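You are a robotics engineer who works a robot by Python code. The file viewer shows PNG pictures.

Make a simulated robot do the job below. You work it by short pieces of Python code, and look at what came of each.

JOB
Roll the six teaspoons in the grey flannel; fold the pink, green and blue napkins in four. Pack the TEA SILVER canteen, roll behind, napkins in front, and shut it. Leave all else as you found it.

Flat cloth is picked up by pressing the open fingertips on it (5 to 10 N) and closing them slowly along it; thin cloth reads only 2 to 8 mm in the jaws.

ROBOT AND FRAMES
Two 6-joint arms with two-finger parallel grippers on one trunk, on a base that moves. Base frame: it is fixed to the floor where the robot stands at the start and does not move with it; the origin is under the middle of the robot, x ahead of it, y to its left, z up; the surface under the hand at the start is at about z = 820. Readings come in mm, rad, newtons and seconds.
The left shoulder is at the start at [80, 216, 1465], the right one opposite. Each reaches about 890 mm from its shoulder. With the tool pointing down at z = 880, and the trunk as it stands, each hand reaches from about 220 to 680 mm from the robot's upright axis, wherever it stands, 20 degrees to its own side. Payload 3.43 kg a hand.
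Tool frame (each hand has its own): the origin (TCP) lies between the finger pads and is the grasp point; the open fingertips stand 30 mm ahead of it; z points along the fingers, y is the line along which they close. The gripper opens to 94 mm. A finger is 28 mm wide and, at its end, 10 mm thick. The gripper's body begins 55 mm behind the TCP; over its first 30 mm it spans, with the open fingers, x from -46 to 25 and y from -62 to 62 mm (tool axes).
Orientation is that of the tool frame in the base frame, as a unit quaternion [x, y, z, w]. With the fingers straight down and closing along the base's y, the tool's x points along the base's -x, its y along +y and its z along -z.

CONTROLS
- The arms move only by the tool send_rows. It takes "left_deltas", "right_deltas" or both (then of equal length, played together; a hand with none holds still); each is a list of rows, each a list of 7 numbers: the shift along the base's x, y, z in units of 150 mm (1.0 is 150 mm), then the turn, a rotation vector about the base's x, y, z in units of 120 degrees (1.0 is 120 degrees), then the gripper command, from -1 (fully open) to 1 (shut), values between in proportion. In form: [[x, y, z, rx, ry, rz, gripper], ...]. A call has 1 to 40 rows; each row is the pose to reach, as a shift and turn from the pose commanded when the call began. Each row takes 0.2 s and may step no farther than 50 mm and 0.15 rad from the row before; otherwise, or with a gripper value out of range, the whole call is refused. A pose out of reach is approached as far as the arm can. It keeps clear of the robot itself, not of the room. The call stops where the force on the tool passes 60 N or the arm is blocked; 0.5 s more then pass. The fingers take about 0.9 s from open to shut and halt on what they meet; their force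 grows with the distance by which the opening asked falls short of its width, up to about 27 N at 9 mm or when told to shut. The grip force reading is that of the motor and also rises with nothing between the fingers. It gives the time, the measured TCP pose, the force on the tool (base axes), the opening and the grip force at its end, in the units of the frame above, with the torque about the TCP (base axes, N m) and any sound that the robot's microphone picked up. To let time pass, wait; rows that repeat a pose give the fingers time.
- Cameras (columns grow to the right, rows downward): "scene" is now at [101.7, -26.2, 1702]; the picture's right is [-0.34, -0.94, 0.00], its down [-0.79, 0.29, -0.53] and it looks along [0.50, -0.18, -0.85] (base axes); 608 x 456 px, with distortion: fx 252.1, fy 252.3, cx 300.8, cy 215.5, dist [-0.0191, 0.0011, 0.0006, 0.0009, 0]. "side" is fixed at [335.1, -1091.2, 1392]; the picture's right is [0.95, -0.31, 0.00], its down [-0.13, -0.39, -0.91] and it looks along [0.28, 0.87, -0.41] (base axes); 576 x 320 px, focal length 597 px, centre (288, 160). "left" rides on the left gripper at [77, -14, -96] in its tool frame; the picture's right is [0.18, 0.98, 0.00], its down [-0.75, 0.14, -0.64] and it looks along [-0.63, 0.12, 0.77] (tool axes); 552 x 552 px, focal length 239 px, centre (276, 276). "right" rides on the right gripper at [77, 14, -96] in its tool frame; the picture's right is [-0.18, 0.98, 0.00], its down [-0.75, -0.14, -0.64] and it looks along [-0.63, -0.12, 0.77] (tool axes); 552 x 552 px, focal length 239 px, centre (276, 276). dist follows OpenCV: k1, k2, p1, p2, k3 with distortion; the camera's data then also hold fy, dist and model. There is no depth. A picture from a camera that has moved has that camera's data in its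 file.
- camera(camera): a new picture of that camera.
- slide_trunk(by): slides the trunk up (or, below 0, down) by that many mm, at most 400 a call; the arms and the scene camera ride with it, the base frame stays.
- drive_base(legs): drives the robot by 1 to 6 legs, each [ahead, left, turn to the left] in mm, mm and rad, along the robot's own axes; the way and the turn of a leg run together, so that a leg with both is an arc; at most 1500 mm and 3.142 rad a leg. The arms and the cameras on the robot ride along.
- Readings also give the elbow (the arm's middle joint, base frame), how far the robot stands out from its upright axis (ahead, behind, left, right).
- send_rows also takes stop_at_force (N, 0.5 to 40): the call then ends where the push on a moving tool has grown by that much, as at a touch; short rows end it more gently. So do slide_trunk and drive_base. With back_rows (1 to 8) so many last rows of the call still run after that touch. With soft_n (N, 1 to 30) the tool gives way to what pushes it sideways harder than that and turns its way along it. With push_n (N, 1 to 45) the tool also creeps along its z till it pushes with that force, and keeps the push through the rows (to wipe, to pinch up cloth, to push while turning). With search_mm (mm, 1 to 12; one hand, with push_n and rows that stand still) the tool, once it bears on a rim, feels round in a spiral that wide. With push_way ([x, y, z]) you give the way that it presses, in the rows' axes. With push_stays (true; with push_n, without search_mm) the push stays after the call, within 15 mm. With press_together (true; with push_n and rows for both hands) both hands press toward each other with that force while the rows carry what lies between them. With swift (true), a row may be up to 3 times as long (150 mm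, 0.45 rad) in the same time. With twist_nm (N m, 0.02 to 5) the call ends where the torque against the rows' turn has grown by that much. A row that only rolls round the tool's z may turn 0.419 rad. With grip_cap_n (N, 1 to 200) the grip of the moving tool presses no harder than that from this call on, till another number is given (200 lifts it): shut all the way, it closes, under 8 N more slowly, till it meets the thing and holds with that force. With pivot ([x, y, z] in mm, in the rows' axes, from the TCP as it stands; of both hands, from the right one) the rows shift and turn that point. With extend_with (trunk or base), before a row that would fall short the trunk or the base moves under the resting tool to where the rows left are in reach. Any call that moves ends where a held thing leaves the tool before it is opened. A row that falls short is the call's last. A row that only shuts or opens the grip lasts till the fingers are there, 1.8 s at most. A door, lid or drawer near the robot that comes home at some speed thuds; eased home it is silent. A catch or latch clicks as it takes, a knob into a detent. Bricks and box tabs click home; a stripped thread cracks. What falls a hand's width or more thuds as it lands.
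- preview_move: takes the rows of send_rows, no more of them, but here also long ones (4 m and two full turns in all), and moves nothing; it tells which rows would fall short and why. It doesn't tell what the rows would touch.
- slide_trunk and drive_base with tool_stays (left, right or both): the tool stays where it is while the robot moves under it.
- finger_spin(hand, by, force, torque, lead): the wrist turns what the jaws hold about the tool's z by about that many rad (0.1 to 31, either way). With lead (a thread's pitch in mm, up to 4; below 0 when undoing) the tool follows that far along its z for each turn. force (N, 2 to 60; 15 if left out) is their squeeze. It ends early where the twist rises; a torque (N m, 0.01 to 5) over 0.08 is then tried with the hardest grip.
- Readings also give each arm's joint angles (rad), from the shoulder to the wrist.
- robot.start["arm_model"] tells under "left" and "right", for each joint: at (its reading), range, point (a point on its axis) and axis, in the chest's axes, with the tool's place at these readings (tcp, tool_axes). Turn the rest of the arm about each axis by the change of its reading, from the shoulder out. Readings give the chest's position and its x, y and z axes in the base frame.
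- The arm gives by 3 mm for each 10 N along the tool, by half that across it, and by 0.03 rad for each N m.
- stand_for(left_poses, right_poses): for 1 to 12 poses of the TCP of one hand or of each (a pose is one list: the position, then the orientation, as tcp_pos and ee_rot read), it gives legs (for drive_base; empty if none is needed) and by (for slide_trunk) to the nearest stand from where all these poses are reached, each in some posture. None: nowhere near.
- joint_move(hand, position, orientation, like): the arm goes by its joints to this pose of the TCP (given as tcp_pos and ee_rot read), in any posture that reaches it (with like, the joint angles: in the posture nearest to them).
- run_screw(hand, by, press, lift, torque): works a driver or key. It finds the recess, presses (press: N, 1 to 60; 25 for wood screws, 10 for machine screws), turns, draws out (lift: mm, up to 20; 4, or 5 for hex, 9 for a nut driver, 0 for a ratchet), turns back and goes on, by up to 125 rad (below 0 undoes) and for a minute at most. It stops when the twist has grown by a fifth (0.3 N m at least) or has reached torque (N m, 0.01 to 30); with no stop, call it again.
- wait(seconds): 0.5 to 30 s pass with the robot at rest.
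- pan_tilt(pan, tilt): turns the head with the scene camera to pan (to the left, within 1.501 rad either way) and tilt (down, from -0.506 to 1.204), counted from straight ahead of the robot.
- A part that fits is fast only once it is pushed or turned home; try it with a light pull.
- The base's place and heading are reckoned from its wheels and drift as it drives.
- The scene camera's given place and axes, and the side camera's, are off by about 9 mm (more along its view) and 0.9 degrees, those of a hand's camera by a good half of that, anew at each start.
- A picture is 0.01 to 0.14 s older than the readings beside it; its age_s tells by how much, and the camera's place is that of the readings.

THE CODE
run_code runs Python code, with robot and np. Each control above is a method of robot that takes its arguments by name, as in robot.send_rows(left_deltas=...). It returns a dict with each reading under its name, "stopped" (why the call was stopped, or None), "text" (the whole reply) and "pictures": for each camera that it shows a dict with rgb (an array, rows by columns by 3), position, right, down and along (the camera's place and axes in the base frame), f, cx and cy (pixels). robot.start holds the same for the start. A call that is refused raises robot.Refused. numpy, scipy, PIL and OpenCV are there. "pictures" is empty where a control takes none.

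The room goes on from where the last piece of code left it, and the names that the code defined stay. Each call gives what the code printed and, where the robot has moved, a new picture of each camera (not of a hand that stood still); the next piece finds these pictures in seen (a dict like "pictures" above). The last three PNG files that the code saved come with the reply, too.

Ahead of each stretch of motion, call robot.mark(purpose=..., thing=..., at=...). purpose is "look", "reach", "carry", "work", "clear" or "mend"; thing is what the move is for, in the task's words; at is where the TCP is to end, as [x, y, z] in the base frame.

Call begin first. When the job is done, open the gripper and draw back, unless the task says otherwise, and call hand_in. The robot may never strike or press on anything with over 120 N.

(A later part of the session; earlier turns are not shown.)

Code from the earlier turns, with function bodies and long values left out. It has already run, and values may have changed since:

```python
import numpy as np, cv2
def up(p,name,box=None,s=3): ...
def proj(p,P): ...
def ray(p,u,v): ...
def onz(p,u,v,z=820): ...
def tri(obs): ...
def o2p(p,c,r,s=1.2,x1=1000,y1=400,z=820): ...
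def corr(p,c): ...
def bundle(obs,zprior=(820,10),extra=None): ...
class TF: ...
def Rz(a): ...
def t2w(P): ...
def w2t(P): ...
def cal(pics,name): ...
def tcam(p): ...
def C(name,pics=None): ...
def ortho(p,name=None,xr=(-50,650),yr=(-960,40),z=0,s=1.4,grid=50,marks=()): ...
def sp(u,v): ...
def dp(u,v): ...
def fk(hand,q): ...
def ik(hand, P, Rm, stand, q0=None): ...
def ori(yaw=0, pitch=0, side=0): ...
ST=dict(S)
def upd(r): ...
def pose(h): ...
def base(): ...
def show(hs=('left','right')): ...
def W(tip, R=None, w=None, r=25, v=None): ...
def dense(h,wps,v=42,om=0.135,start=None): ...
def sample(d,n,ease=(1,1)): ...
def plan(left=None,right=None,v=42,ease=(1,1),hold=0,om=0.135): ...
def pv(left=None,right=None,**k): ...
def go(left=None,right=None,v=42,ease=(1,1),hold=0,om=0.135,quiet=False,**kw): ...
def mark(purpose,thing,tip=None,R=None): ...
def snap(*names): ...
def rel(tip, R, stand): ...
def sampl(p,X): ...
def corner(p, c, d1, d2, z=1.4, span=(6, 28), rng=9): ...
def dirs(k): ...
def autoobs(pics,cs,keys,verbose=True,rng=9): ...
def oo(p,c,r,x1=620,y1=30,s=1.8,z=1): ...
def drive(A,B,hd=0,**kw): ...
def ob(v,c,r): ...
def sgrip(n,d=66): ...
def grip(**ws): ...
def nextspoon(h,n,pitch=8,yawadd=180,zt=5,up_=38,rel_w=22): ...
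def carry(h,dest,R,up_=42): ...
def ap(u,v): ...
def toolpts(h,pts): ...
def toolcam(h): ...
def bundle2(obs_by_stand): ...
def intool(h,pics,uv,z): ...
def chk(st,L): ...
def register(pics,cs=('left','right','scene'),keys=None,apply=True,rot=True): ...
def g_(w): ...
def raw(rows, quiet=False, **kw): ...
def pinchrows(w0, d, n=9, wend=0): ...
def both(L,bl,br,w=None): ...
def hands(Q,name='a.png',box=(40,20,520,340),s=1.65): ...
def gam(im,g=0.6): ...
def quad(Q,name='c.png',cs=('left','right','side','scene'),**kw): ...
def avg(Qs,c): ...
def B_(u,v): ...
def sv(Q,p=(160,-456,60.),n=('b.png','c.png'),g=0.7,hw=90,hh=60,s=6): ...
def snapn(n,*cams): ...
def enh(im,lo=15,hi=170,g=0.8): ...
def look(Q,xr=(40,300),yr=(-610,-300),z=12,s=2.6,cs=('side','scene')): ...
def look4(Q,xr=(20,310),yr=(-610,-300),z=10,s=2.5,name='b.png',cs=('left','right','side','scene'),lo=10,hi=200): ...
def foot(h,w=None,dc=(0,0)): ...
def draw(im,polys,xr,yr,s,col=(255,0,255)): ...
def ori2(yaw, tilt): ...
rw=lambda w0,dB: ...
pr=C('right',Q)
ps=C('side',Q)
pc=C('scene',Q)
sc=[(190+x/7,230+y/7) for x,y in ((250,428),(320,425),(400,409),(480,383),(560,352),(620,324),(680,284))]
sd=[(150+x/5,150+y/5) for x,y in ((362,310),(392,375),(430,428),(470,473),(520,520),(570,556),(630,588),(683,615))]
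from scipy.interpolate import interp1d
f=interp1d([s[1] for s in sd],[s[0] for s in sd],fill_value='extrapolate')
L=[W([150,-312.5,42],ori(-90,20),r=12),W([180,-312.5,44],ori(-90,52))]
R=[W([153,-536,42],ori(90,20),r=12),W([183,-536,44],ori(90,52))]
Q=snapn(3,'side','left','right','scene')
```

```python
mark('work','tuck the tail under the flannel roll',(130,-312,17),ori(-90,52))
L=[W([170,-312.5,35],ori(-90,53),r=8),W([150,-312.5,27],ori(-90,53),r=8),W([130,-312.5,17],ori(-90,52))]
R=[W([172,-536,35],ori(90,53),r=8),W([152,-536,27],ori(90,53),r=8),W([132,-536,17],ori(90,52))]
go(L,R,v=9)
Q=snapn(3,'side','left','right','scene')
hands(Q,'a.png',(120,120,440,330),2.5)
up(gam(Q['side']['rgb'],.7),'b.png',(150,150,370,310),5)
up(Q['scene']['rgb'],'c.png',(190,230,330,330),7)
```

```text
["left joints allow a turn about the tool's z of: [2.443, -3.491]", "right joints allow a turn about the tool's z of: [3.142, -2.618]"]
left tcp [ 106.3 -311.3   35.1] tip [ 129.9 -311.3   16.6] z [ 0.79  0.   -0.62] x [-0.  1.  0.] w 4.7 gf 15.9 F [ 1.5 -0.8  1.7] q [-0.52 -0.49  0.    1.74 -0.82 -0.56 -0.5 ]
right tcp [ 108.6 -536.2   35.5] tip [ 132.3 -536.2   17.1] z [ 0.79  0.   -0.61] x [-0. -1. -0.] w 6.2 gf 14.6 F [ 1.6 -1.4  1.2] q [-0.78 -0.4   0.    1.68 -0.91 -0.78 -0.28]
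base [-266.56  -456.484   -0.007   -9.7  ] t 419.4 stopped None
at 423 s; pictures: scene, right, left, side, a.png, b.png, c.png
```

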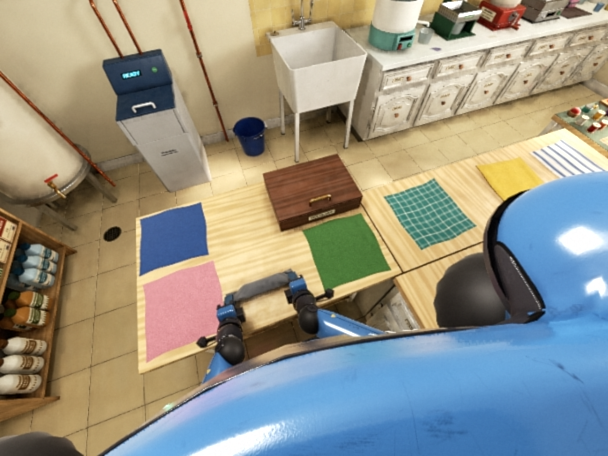

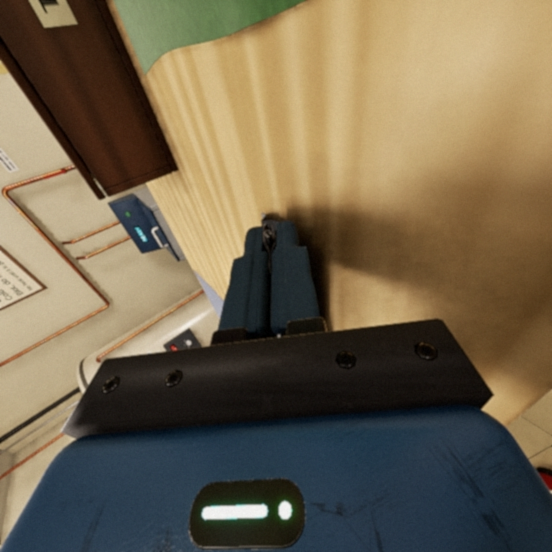

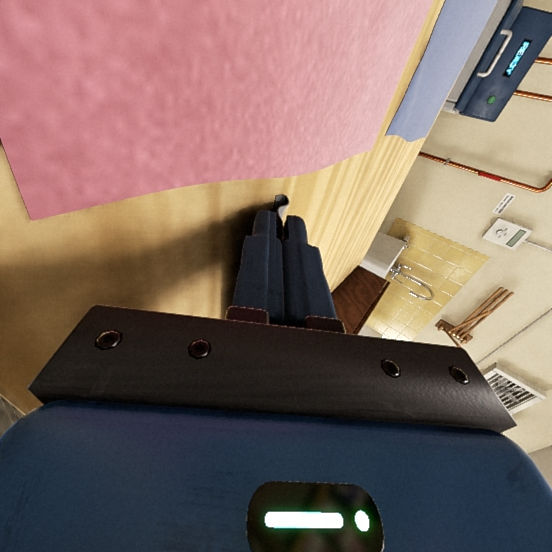

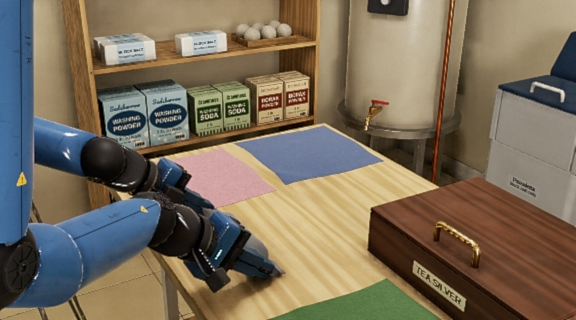

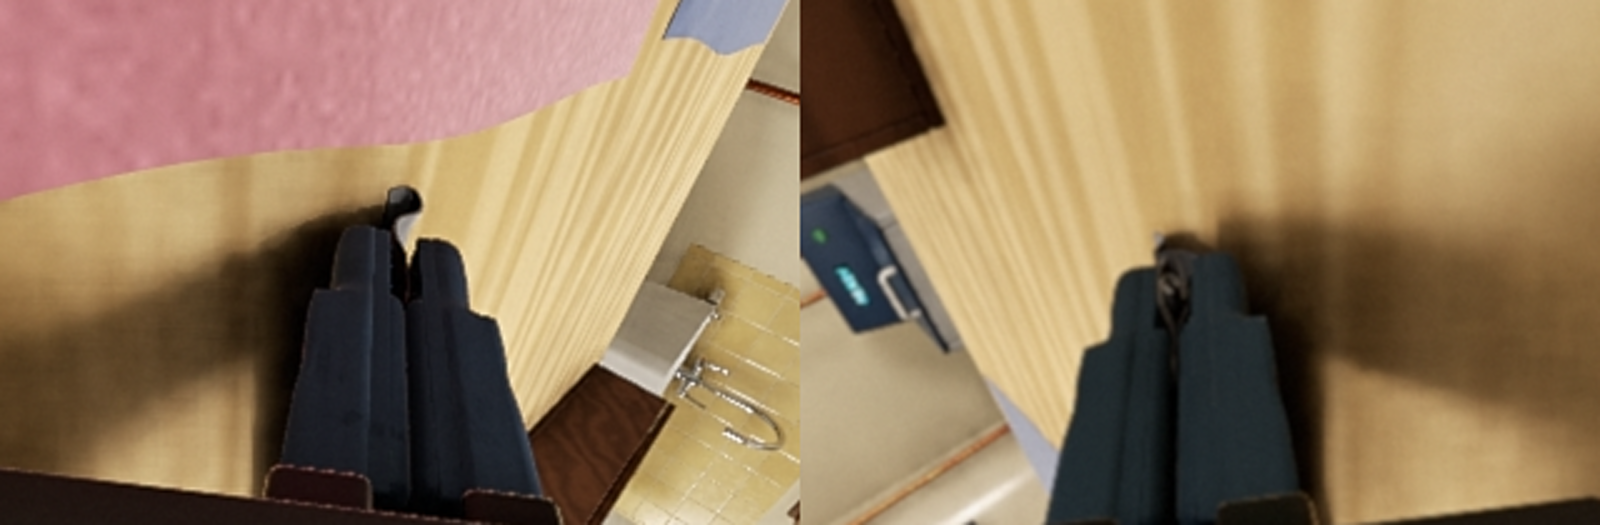

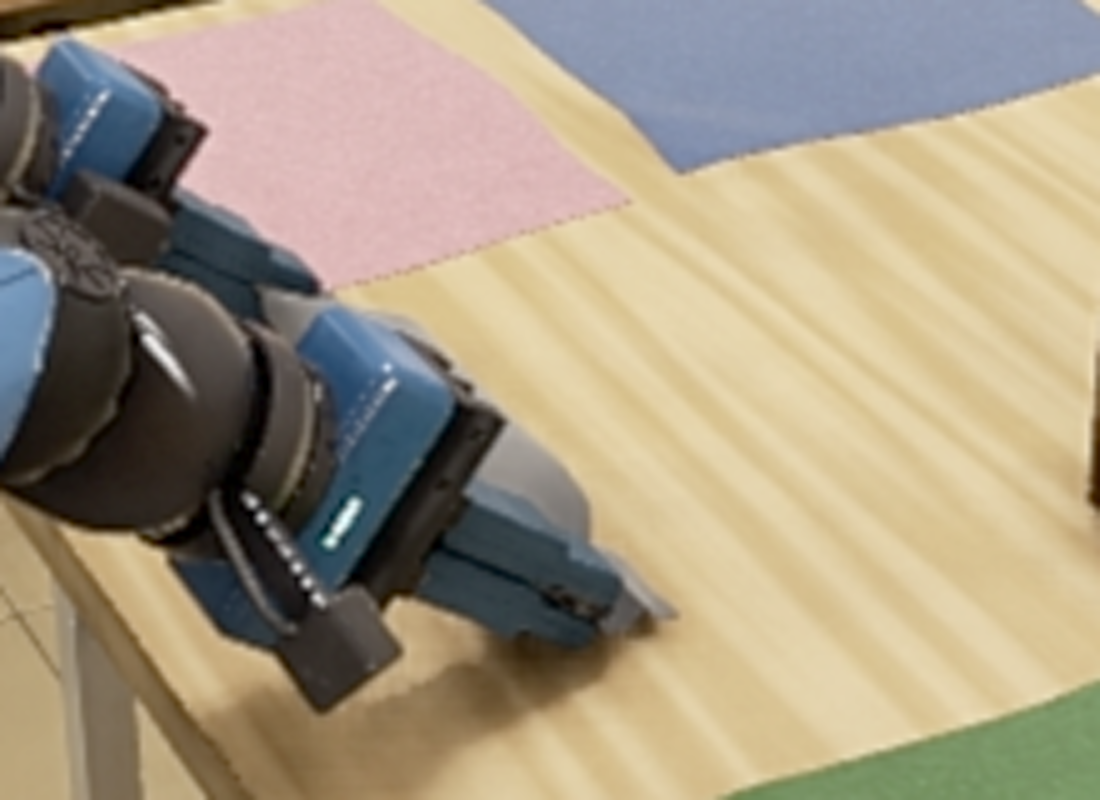

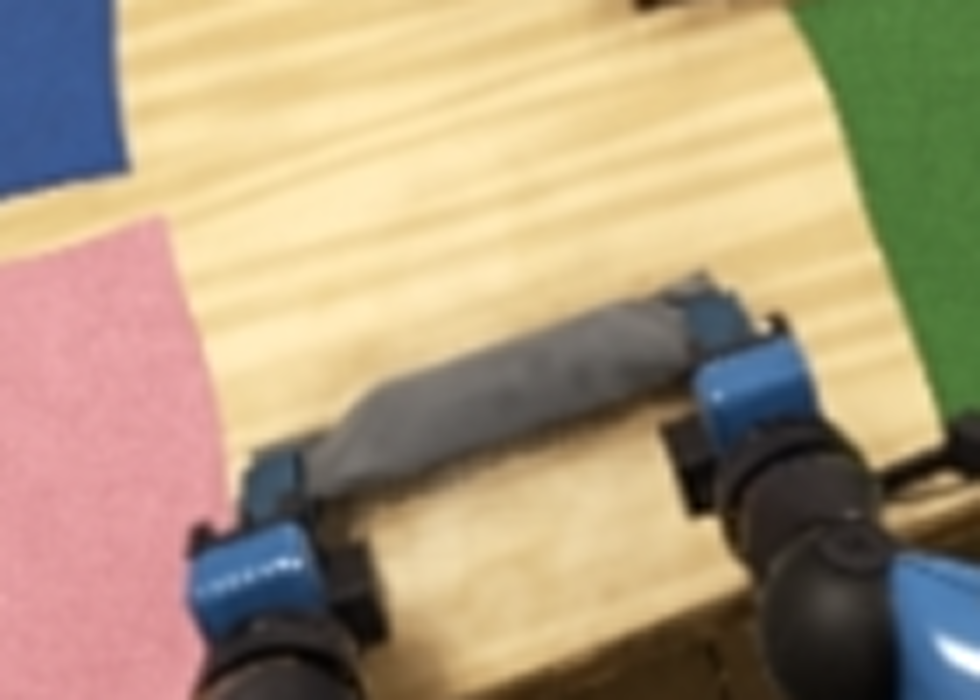

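```python
mark('clear','flannel roll',(92,-296,70),ori(-90,30))
L=[W([129,-311,20],ori(-90,52),17,r=2,v=2)]
R=[W([131,-536,20],ori(90,52),17,r=2,v=2)]
go(L,R,quiet=True,hold=1,grip_cap_n=200)
L=[W([100,-300,40],ori(-90,50),20,r=10,v=14),W([92,-292,76],ori(-90,30),22)]
R=[W([102,-547,40],ori(90,50),20,r=10,v=14),W([94,-550,76],ori(90,30),22)]
go(L,R,v=26)
Q=snapn(4,'scene','side','left','right')
hands(Q,'a.png',(120,120,440,330),2.5)
up(gam(Q['side']['rgb'],.8),'b.png',(150,150,370,310),5)
look4(Q,(60,250),(-590,-270),12,2.6,'c.png')
```

```text
["left joints allow a turn about the tool's z of: [2.443, -3.491]", "right joints allow a turn about the tool's z of: [3.316, -2.618]"]
["left joints allow a turn about the tool's z of: [1.745, -4.189]", "right joints allow a turn about the tool's z of: [3.84, -2.094]"]
left tcp [  76.4 -292.8  102.4] tip [  91.6 -292.7   76.6] z [ 0.51  0.   -0.86] x [-0.01  1.   -0.  ] w 22.6 gf 0.0 F [-0.1 -0.5  0.7] q [-0.34 -0.53  0.    2.14 -0.2  -1.11 -1.18]
right tcp [  78.8 -549.4  102.4] tip [  93.8 -549.1   76.4] z [ 0.5   0.01 -0.87] x [ 0.01 -1.   -0.01] w 20.3 gf 0.1 F [ 1.9 -1.7 -2.1] q [-0.63 -0.44  0.    2.09 -0.31 -1.23 -0.91]
base [-266.56  -456.484   -0.007   -9.7  ] t 426.8 stopped None
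at 427 s; pictures: scene, right, left, side, a.png, b.png, c.png
```

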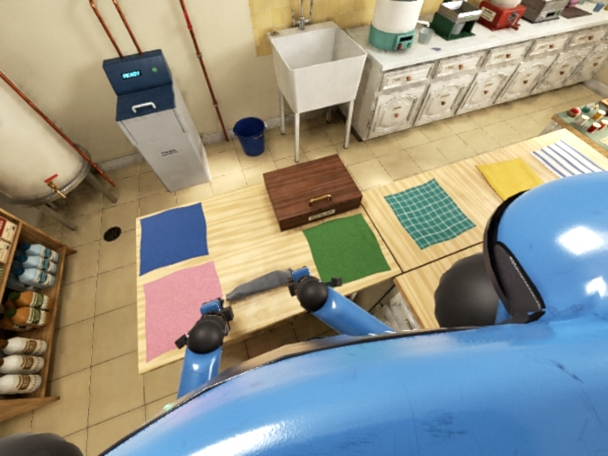

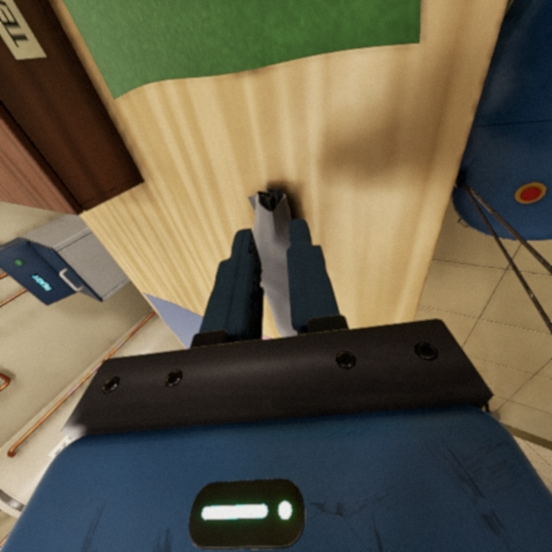

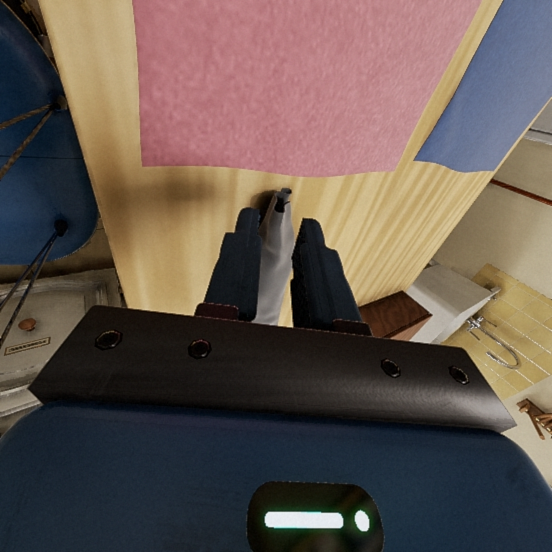

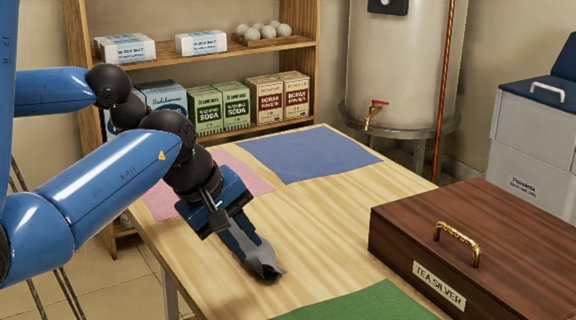

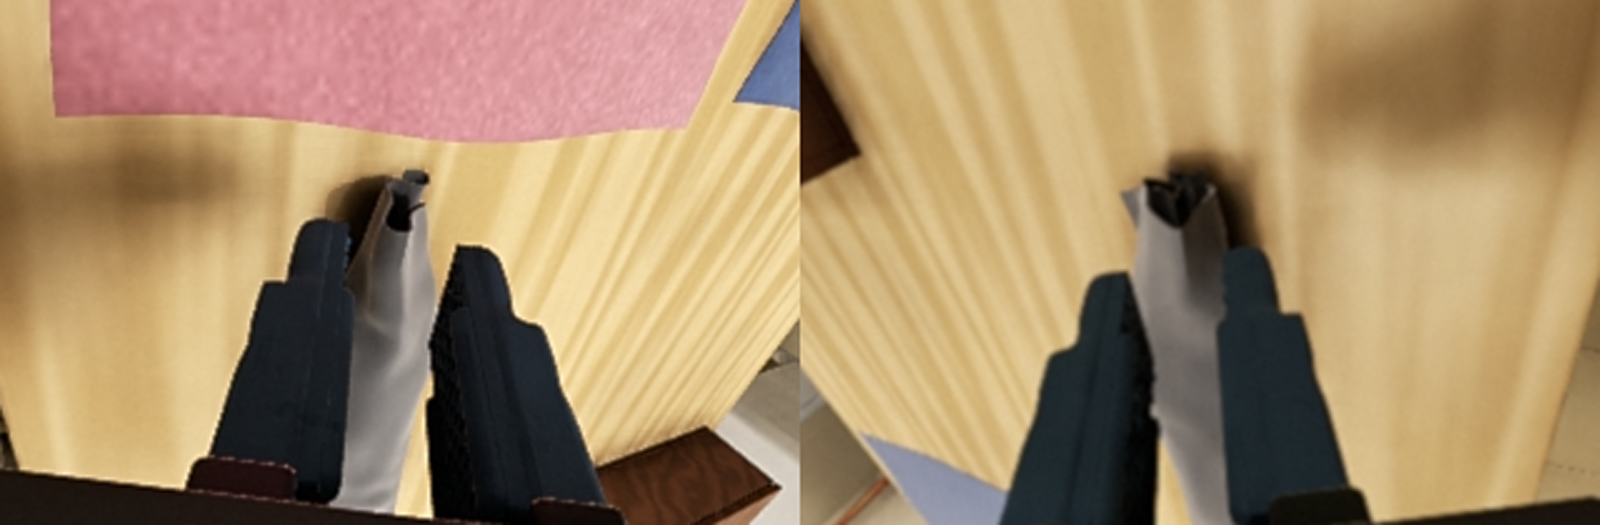

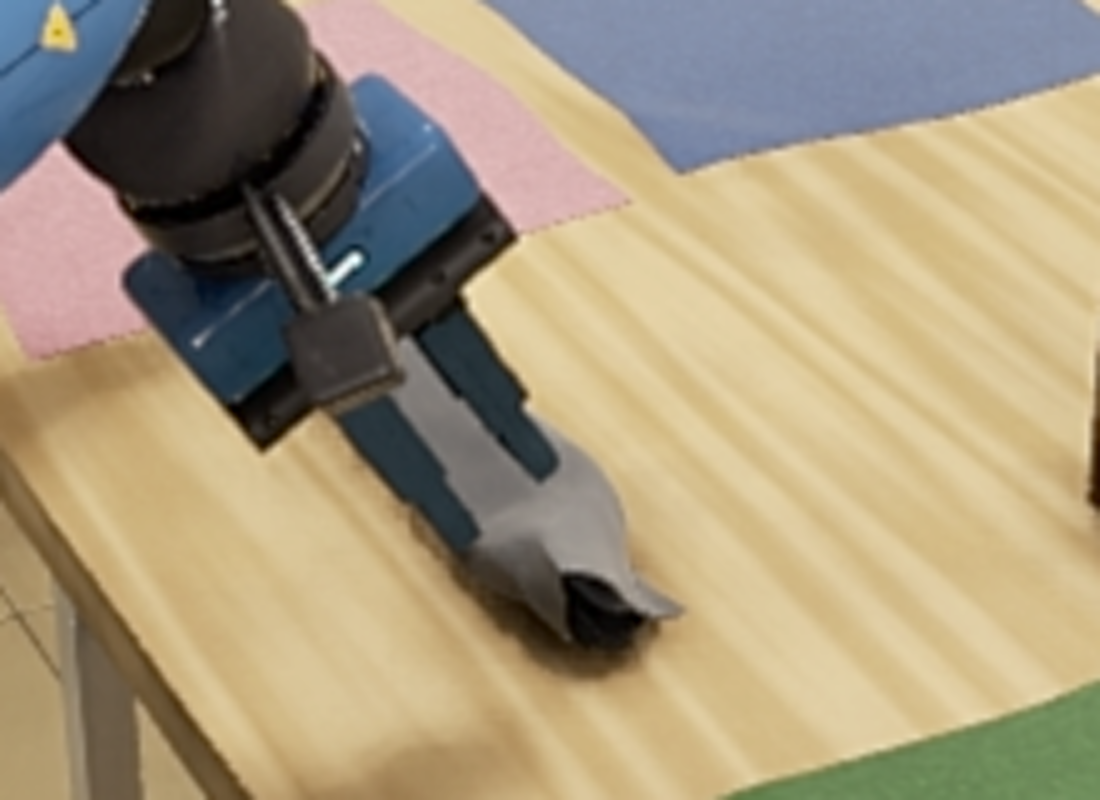

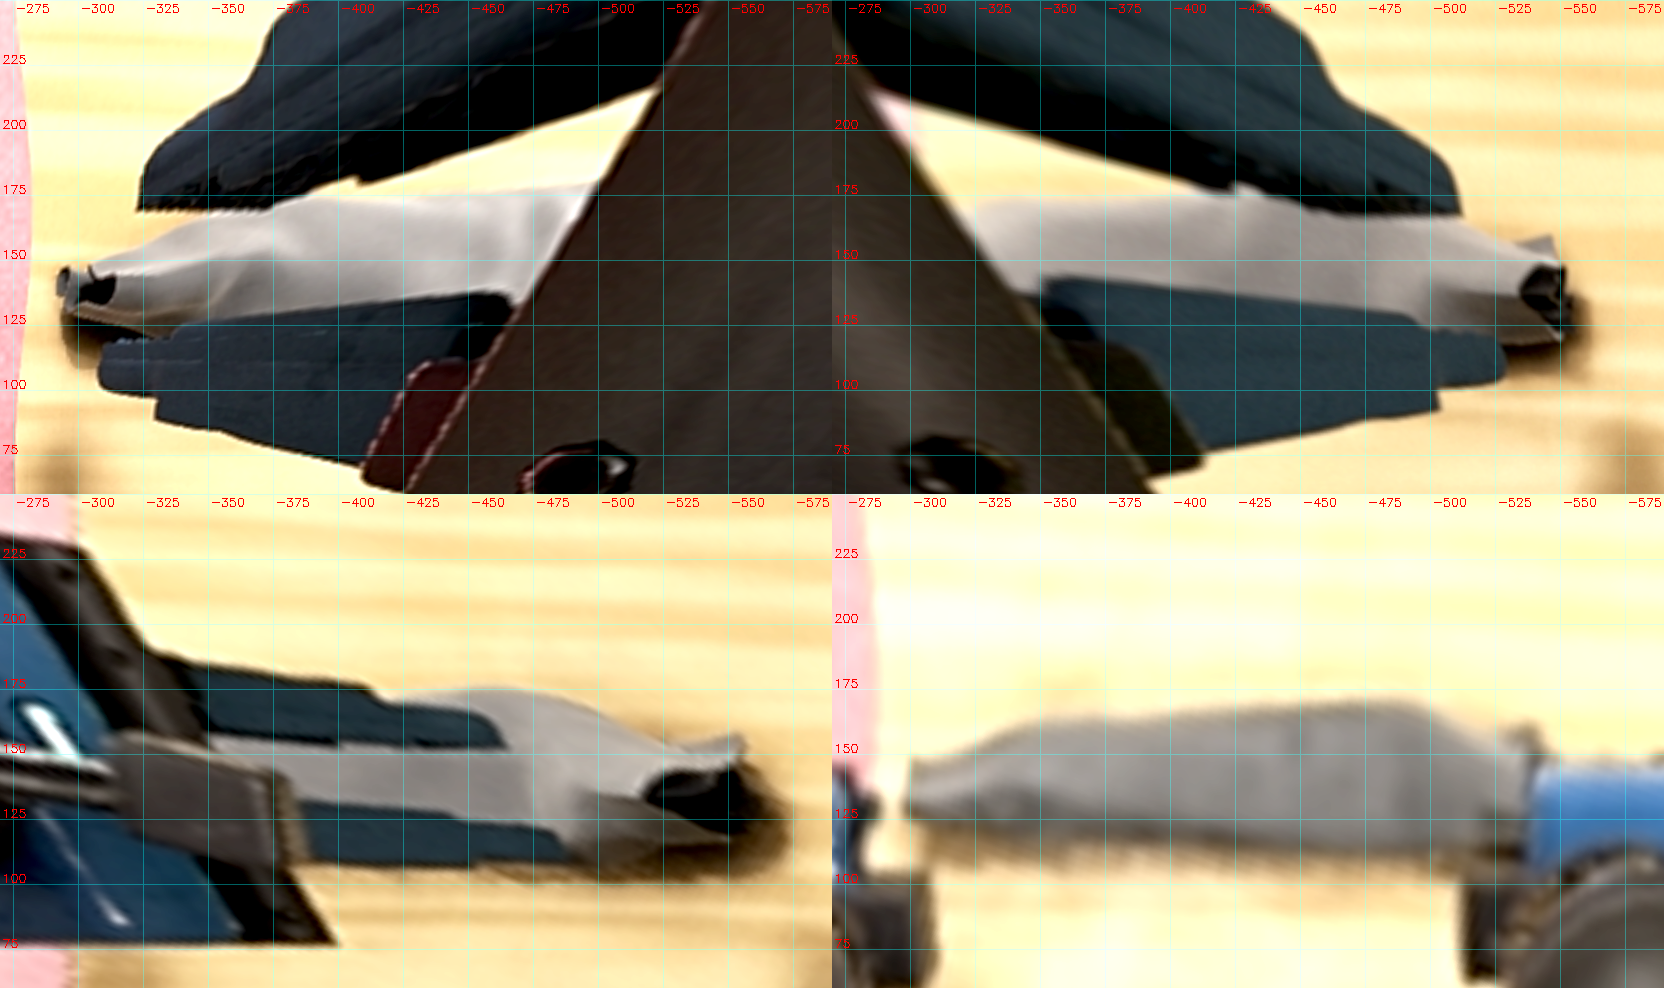

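```python
print('start origin',w2t(np.array([0,0,0.])))
pc=C('scene',Q)
for n,(u,v) in dict(shelf1=(60,398),shelf2=(33,243),shelf3=(0,412)).items():print(n,onz(pc,u,v,-819.5).round(0))
print({k:ST[k] for k in ST if 'stand' in k or 'out' in k or 'extent' in k})
for st in [(-330,-150,0,-10),(-330,-150,0,-50),(-310,-150,0,-30)]:
    chk(st,[('Lfar','left',(275,-34,2),ori(-90)),('Rfar','right',(279,-263,2),ori(90)),('Ltop','left',(160,-34,95),ori(-90,30)),('Rtop','right',(160,-263,95),ori(90,30)),('Lend','left',(52,-35,13),ori(-90,50)),('Rend','right',(56,-265,13),ori(90,50)),
      ('L2a','left',(96,-262,4),ori(0)),('L2b','left',(96,-45,15),ori(0,0,-50))])
print(list(ST.keys()))
```

```text
start origin [-356.912 -106.013 -819.5  ]
shelf1 [ 198.  881. -820.]
shelf2 [1375. 1231. -820.]
shelf3 [ 240. 1205. -820.]
{'stands out': [380.0, 370.0, 350.0, 360.0], "left joints allow a turn about the tool's z of": [1.745, -4.189], "right joints allow a turn about the tool's z of": [3.84, -2.094]}
(-330, -150, 0, -10) Lfar:0(j6 -1.30,j4 0.68) Rfar:0(j6 -1.27,j4 0.63) Ltop:0(j6 -1.28,j4 1.90) Rtop:0(j6 -1.28,j4 1.90) Lend:0(j6 -0.71,j4 1.74) Rend:0(j6 -0.70,j4 1.74) L2a:0(j6 -1.47,j4 1.10) L2b:0(j6 -1.57,j4 1.30)
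(-330, -150, 0, -50) Lfar:0(j6 -1.47,j4 0.92) Rfar:0(j6 -1.46,j4 0.88) Ltop:0(j6 -1.41,j4 2.01) Rtop:0(j6 -1.41,j4 2.01) Lend:0(j6 -0.79,j4 1.90) Rend:0(j6 -0.78,j4 1.89) L2a:0(j6 -1.60,j4 1.26) L2b:0(j6 -1.66,j4 1.47)
(-310, -150, 0, -30) Lfar:0(j6 -1.45,j4 0.96) Rfar:0(j6 -1.44,j4 0.93) Ltop:0(j6 -1.34,j4 2.01) Rtop:0(j6 -1.35,j4 2.01) Lend:0(j6 -0.80,j4 1.84) Rend:0(j6 -0.79,j4 1.84) L2a:0(j6 -1.56,j4 1.25) L2b:0(j6 -1.63,j4 1.45)
['stopped', 'text', 't', 'left_tcp_pos', 'left_ee_rot', 'left_wrist_force', 'left_wrist_torque', 'left_width', 'left_finger_force', 'left_joint angles', 'left_elbow', 'right_tcp_pos', 'right_ee_rot', 'right_wrist_force', 'right_wrist_torque', 'right_width', 'right_finger_force', 'right_joint angles', 'right_elbow', 'trunk travel left (down, up)', 'robot x, y, heading', 'stands out', 'chest position', 'chest axes', 'head pan, tilt', 'pictures', 'arm_model', "left joints allow a turn about the tool's z of", "right joints allow a turn about the tool's z of", 'left_mean force', 'right_mean force', 'stopped in row 8 (left hand)', 'right_still pressing with', 'left_still pressing with', 'stopped in row 1 (right hand)']
at 427 s; pictures: none, as the robot has not moved
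```

```python
mark('reach','pink napkin',(272,-34,34),ori(-90))
drive(-318,-150,0)
upd(robot.slide_trunk(by=-20))
L=[W([200,-25,60],ori(-90,10),22,r=40),W([272,-35,34],ori(-90),22)]
R=[W([200,-255,60],ori(90,10),22,r=40),W([276,-262,34],ori(90),22)]
go(L,R,v=40)
Q=snapn(3,'scene','side','left','right')
look4(Q,(10,330),(-320,20),1.4,2.2,'b.png',lo=0,hi=255)
```

```text
[]
left tcp [ 20.8   9.4 102.3] tip [36.   9.7 76.5] z [ 0.51  0.01 -0.86] x [-0.02  1.    0.  ] w 22.6 gf 0.1 F [1.5 0.3 1.1] q [-0.34 -0.53  0.    2.14 -0.2  -1.11 -1.18]
right tcp [  24.8 -247.3  102.1] tip [  39.8 -246.9   76.1] z [ 0.5   0.01 -0.87] x [ 0.01 -1.   -0.01] w 20.3 gf 0.0 F [ 0.4  0.7 -0.7] q [-0.63 -0.44  0.    2.09 -0.31 -1.23 -0.91]
base [-323.052 -149.977    0.01    -9.7  ] t 429.6 stopped None
["left joints allow a turn about the tool's z of: [1.571, -4.363]", "right joints allow a turn about the tool's z of: [4.363, -1.571]"]
left tcp [273.1 -35.7  63.9] tip [272.8 -35.7  33.9] z [-0.01 -0.   -1.  ] x [ 0.  1. -0.] w 22.6 gf 0.0 F [-0.9 -1.2  0.6] q [-0.2   0.51  0.    1.02  0.   -1.54 -1.38]
right tcp [ 276.5 -262.9   63.2] tip [ 276.5 -262.9   33.2] z [ 0.  0. -1.] x [-0. -1.  0.] w 20.3 gf 0.1 F [ 1.1 -0.7  1.1] q [-0.19  0.51  0.    1.02  0.   -1.53 -1.37]
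base [-323.086 -149.663    0.01   -29.8  ] t 432.5 stopped None
at 432 s; pictures: scene, right, left, side, b.png
```

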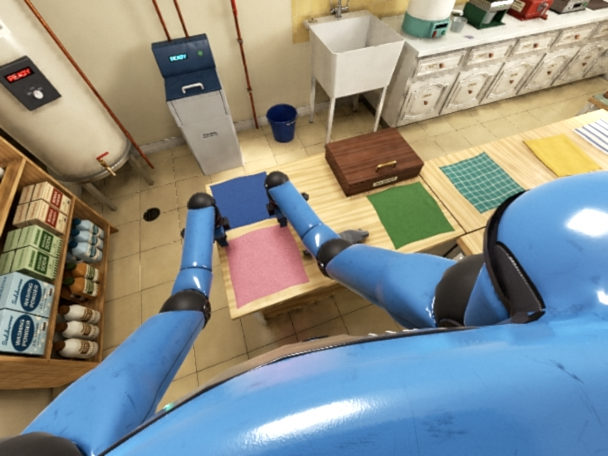

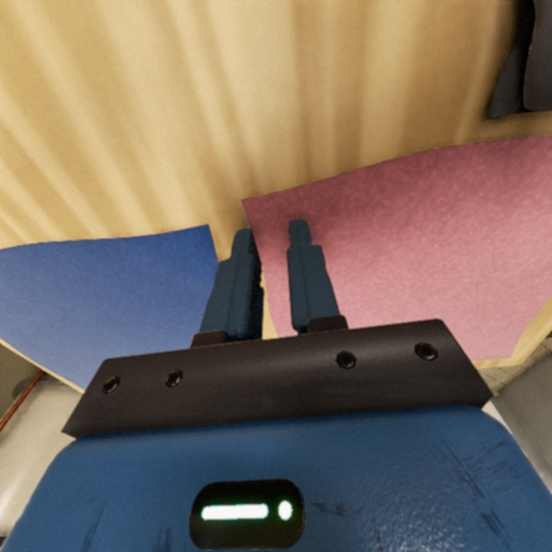

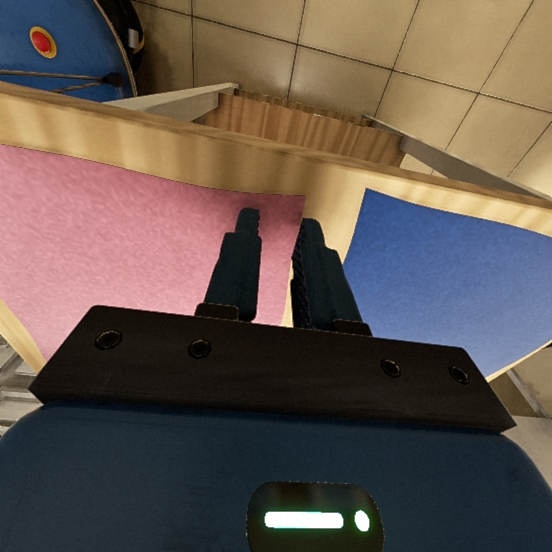

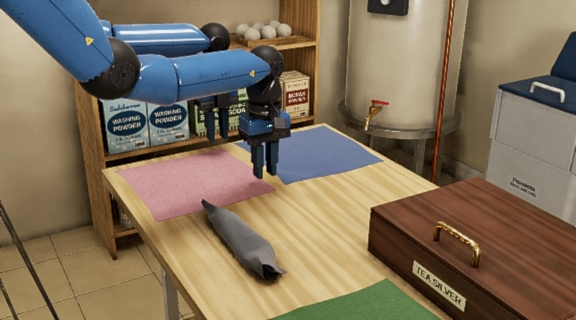

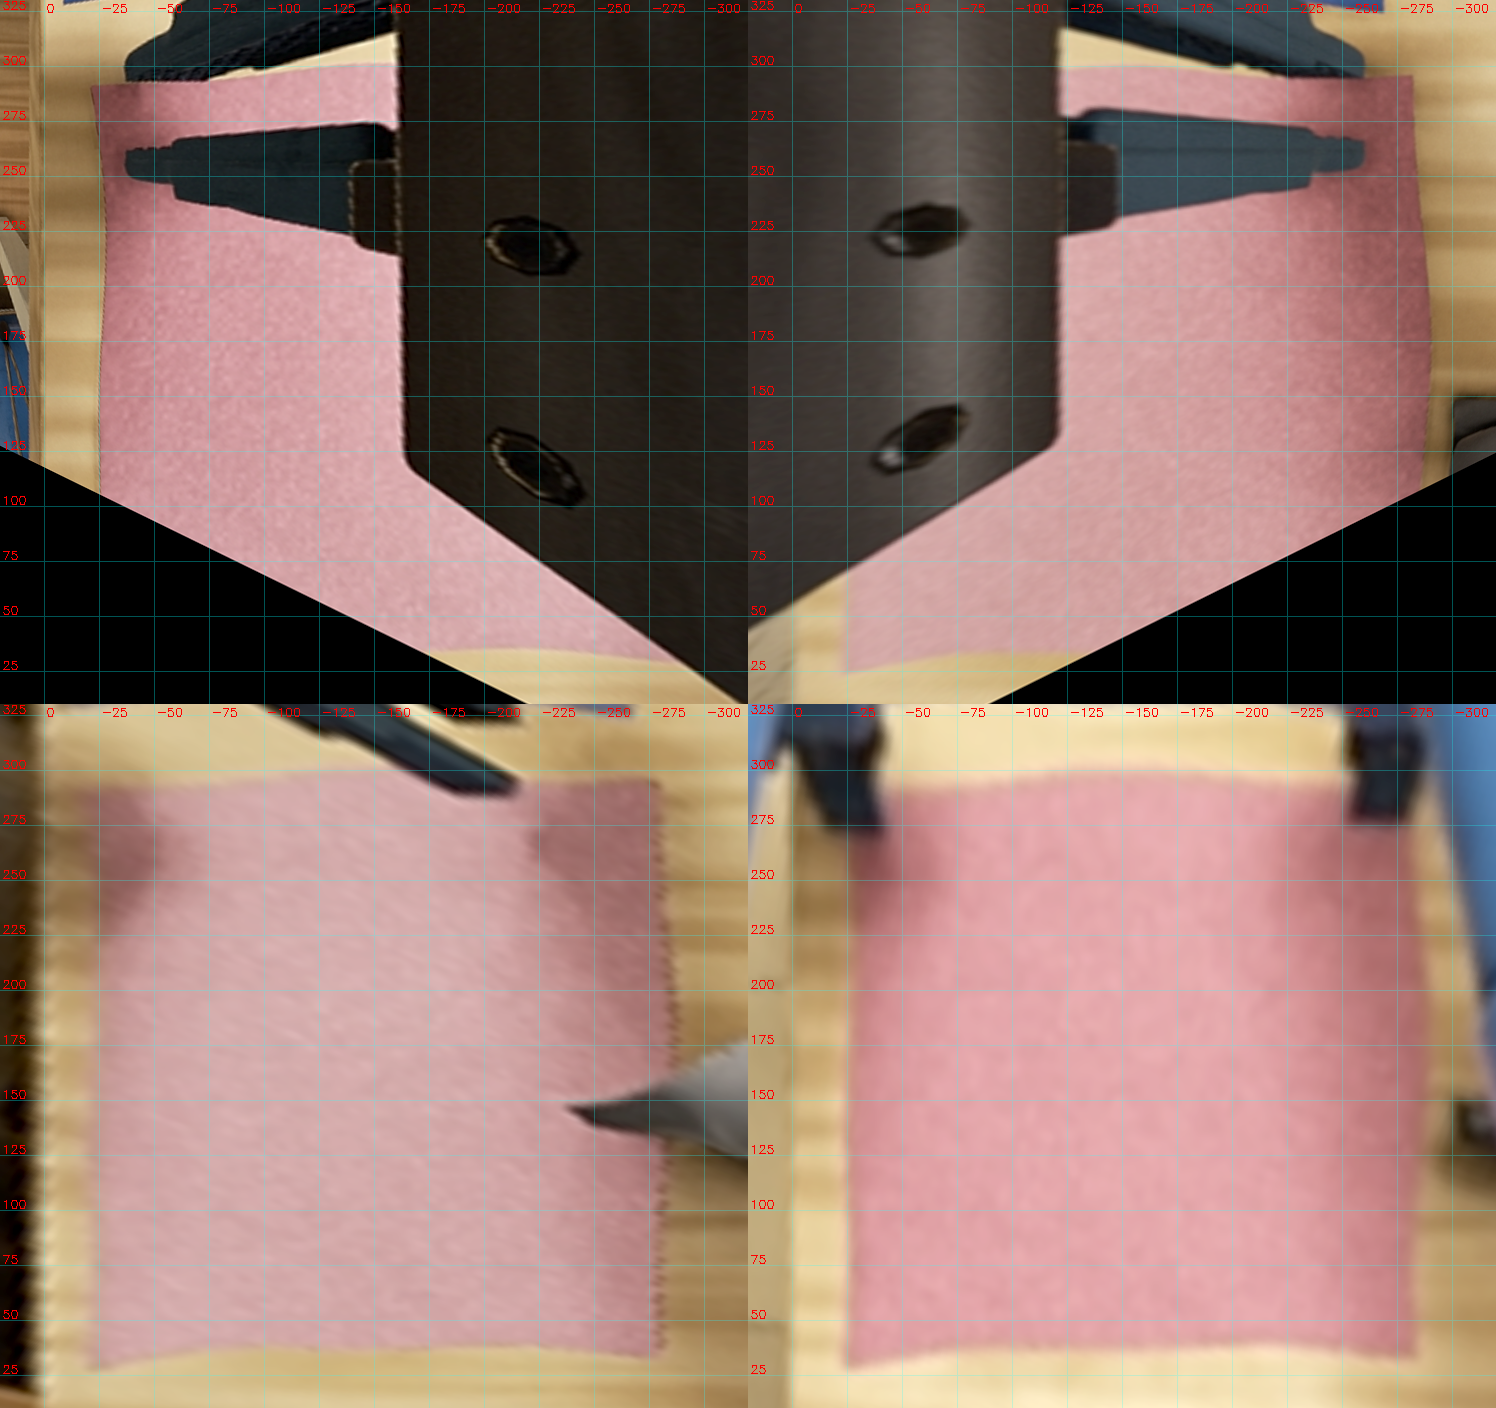

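```python
mark('reach','pink napkin',(275,-38,2.5),ori(-90))
go([W([274.7,-38,2.6],ori(-90),22)],[W([278,-266,2.6],ori(90),23.5)],v=18)
mark('work','pinch up the pink napkin',(275,-38,1.5),ori(-90))
rw=lambda w0:[(0,0,0,w) for w in (w0,w0,w0,.66*w0,.33*w0,0)]
raw({'left':rw(ST['left_width']),'right':rw(ST['right_width'])},push_n=7)
Q=snapn(2,'left','right','side');hands(Q,'a.png',(140,120,420,330),2.8)
up(Q['side']['rgb'],'b.png',(90,100,330,240),5)
```

```text
["left joints allow a turn about the tool's z of: [1.571, -4.363]", "right joints allow a turn about the tool's z of: [4.363, -1.571]"]
left tcp [274.  -37.8  32.4] tip [274.2 -37.7   2.4] z [ 0.  0. -1.] x [0. 1. 0.] w 19.5 gf 0.0 F [-1.7 -0.6  0.8] q [-0.2   0.53  0.    0.88 -0.   -1.42 -1.37]
right tcp [ 278.2 -265.7   32.8] tip [ 278.2 -265.7    2.8] z [ 0.  0. -1.] x [-0. -1.  0.] w 23.4 gf 0.1 F [-0.7  0.1  1.3] q [-0.19  0.54  0.    0.87  0.   -1.41 -1.38]
base [-323.086 -149.663    0.01   -29.8  ] t 433.9 stopped None
['left_mean force: [-1.49, -0.24, 6.63]', 'right_mean force: [-0.28, -0.05, 6.69]']
left tcp [274.1 -38.3  31.8] tip [274.5 -38.2   1.8] z [ 0.01  0.   -1.  ] x [-0.  1.  0.] w 0.0 gf 12.3 F [-0.8 -0.3  7.3] q [-0.2   0.54  0.    0.87 -0.   -1.4  -1.37]
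right tcp [ 278.  -265.4   32.4] tip [ 278.1 -265.5    2.4] z [ 0. -0. -1.] x [-0. -1.  0.] w 0.0 gf 13.3 F [-0.4  0.2  6.6] q [-0.19  0.55  0.    0.86 -0.   -1.4  -1.38]
base [-323.086 -149.663    0.01   -29.8  ] t 440.8 stopped None
at 441 s; pictures: scene, right, left, side, a.png, b.png
```

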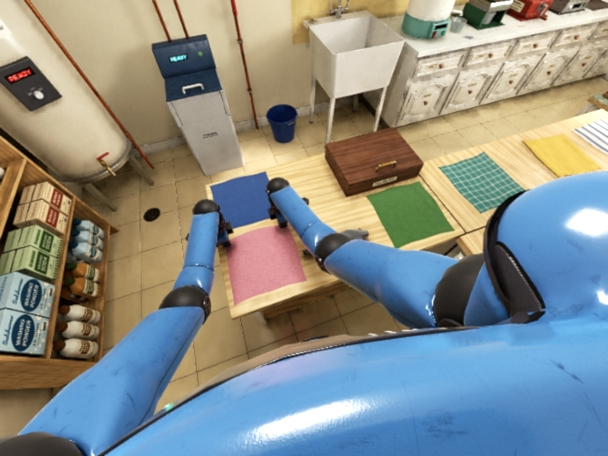

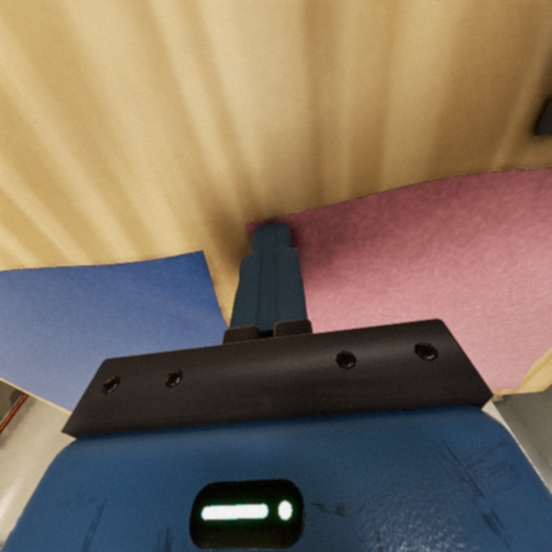

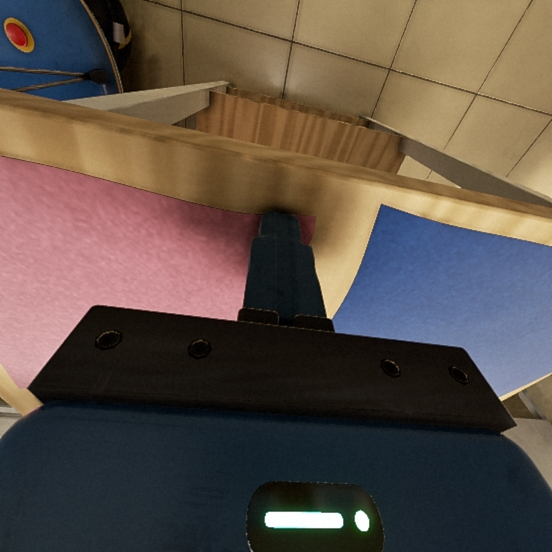

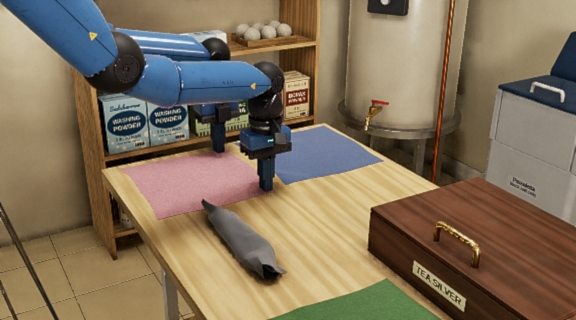

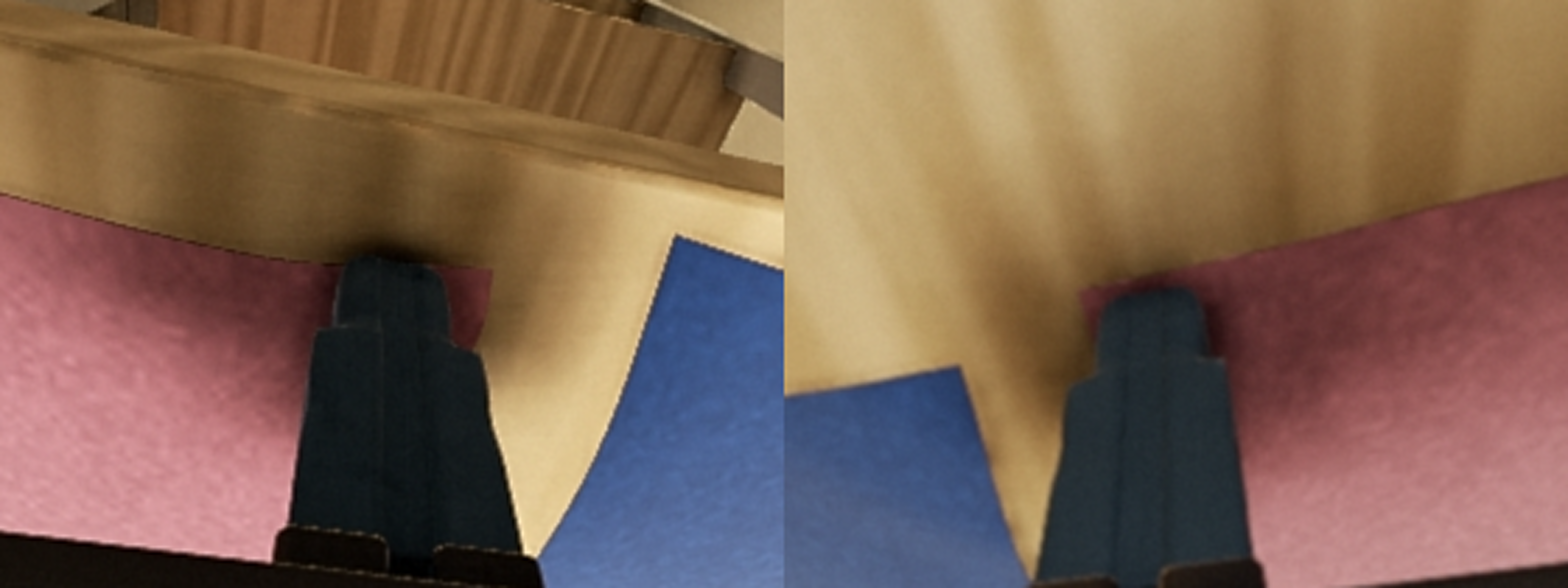

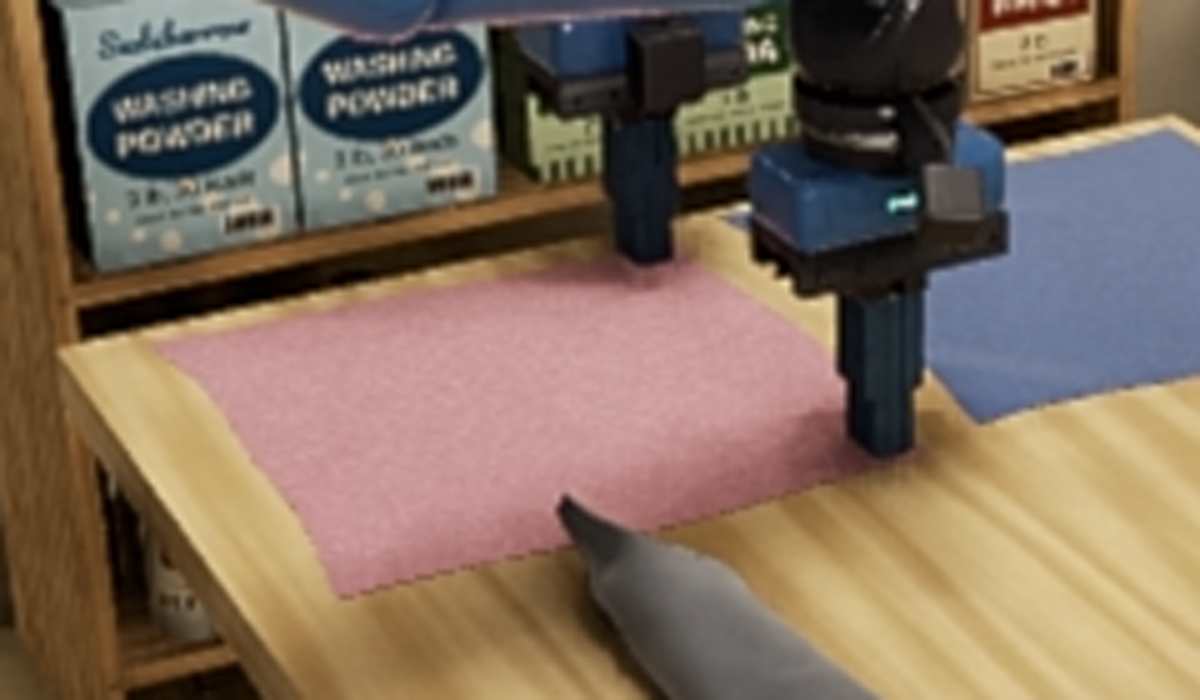

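```python
Q=snapn(4,'left','right','side','scene')
print('BL',onz(C('left',Q),140+490/2.8,120+270/2.8,1.4),'BR',onz(C('right',Q),140+(1080-784)/2.8,120+291/2.8,1.4))
look4(Q,(10,330),(-320,20),1.4,2.2,'b.png',lo=0,hi=255)
```

```text
BL [294.571 -22.572   1.4  ] BR [ 291.976 -281.924    1.4  ]
at 441 s; pictures: b.png
```

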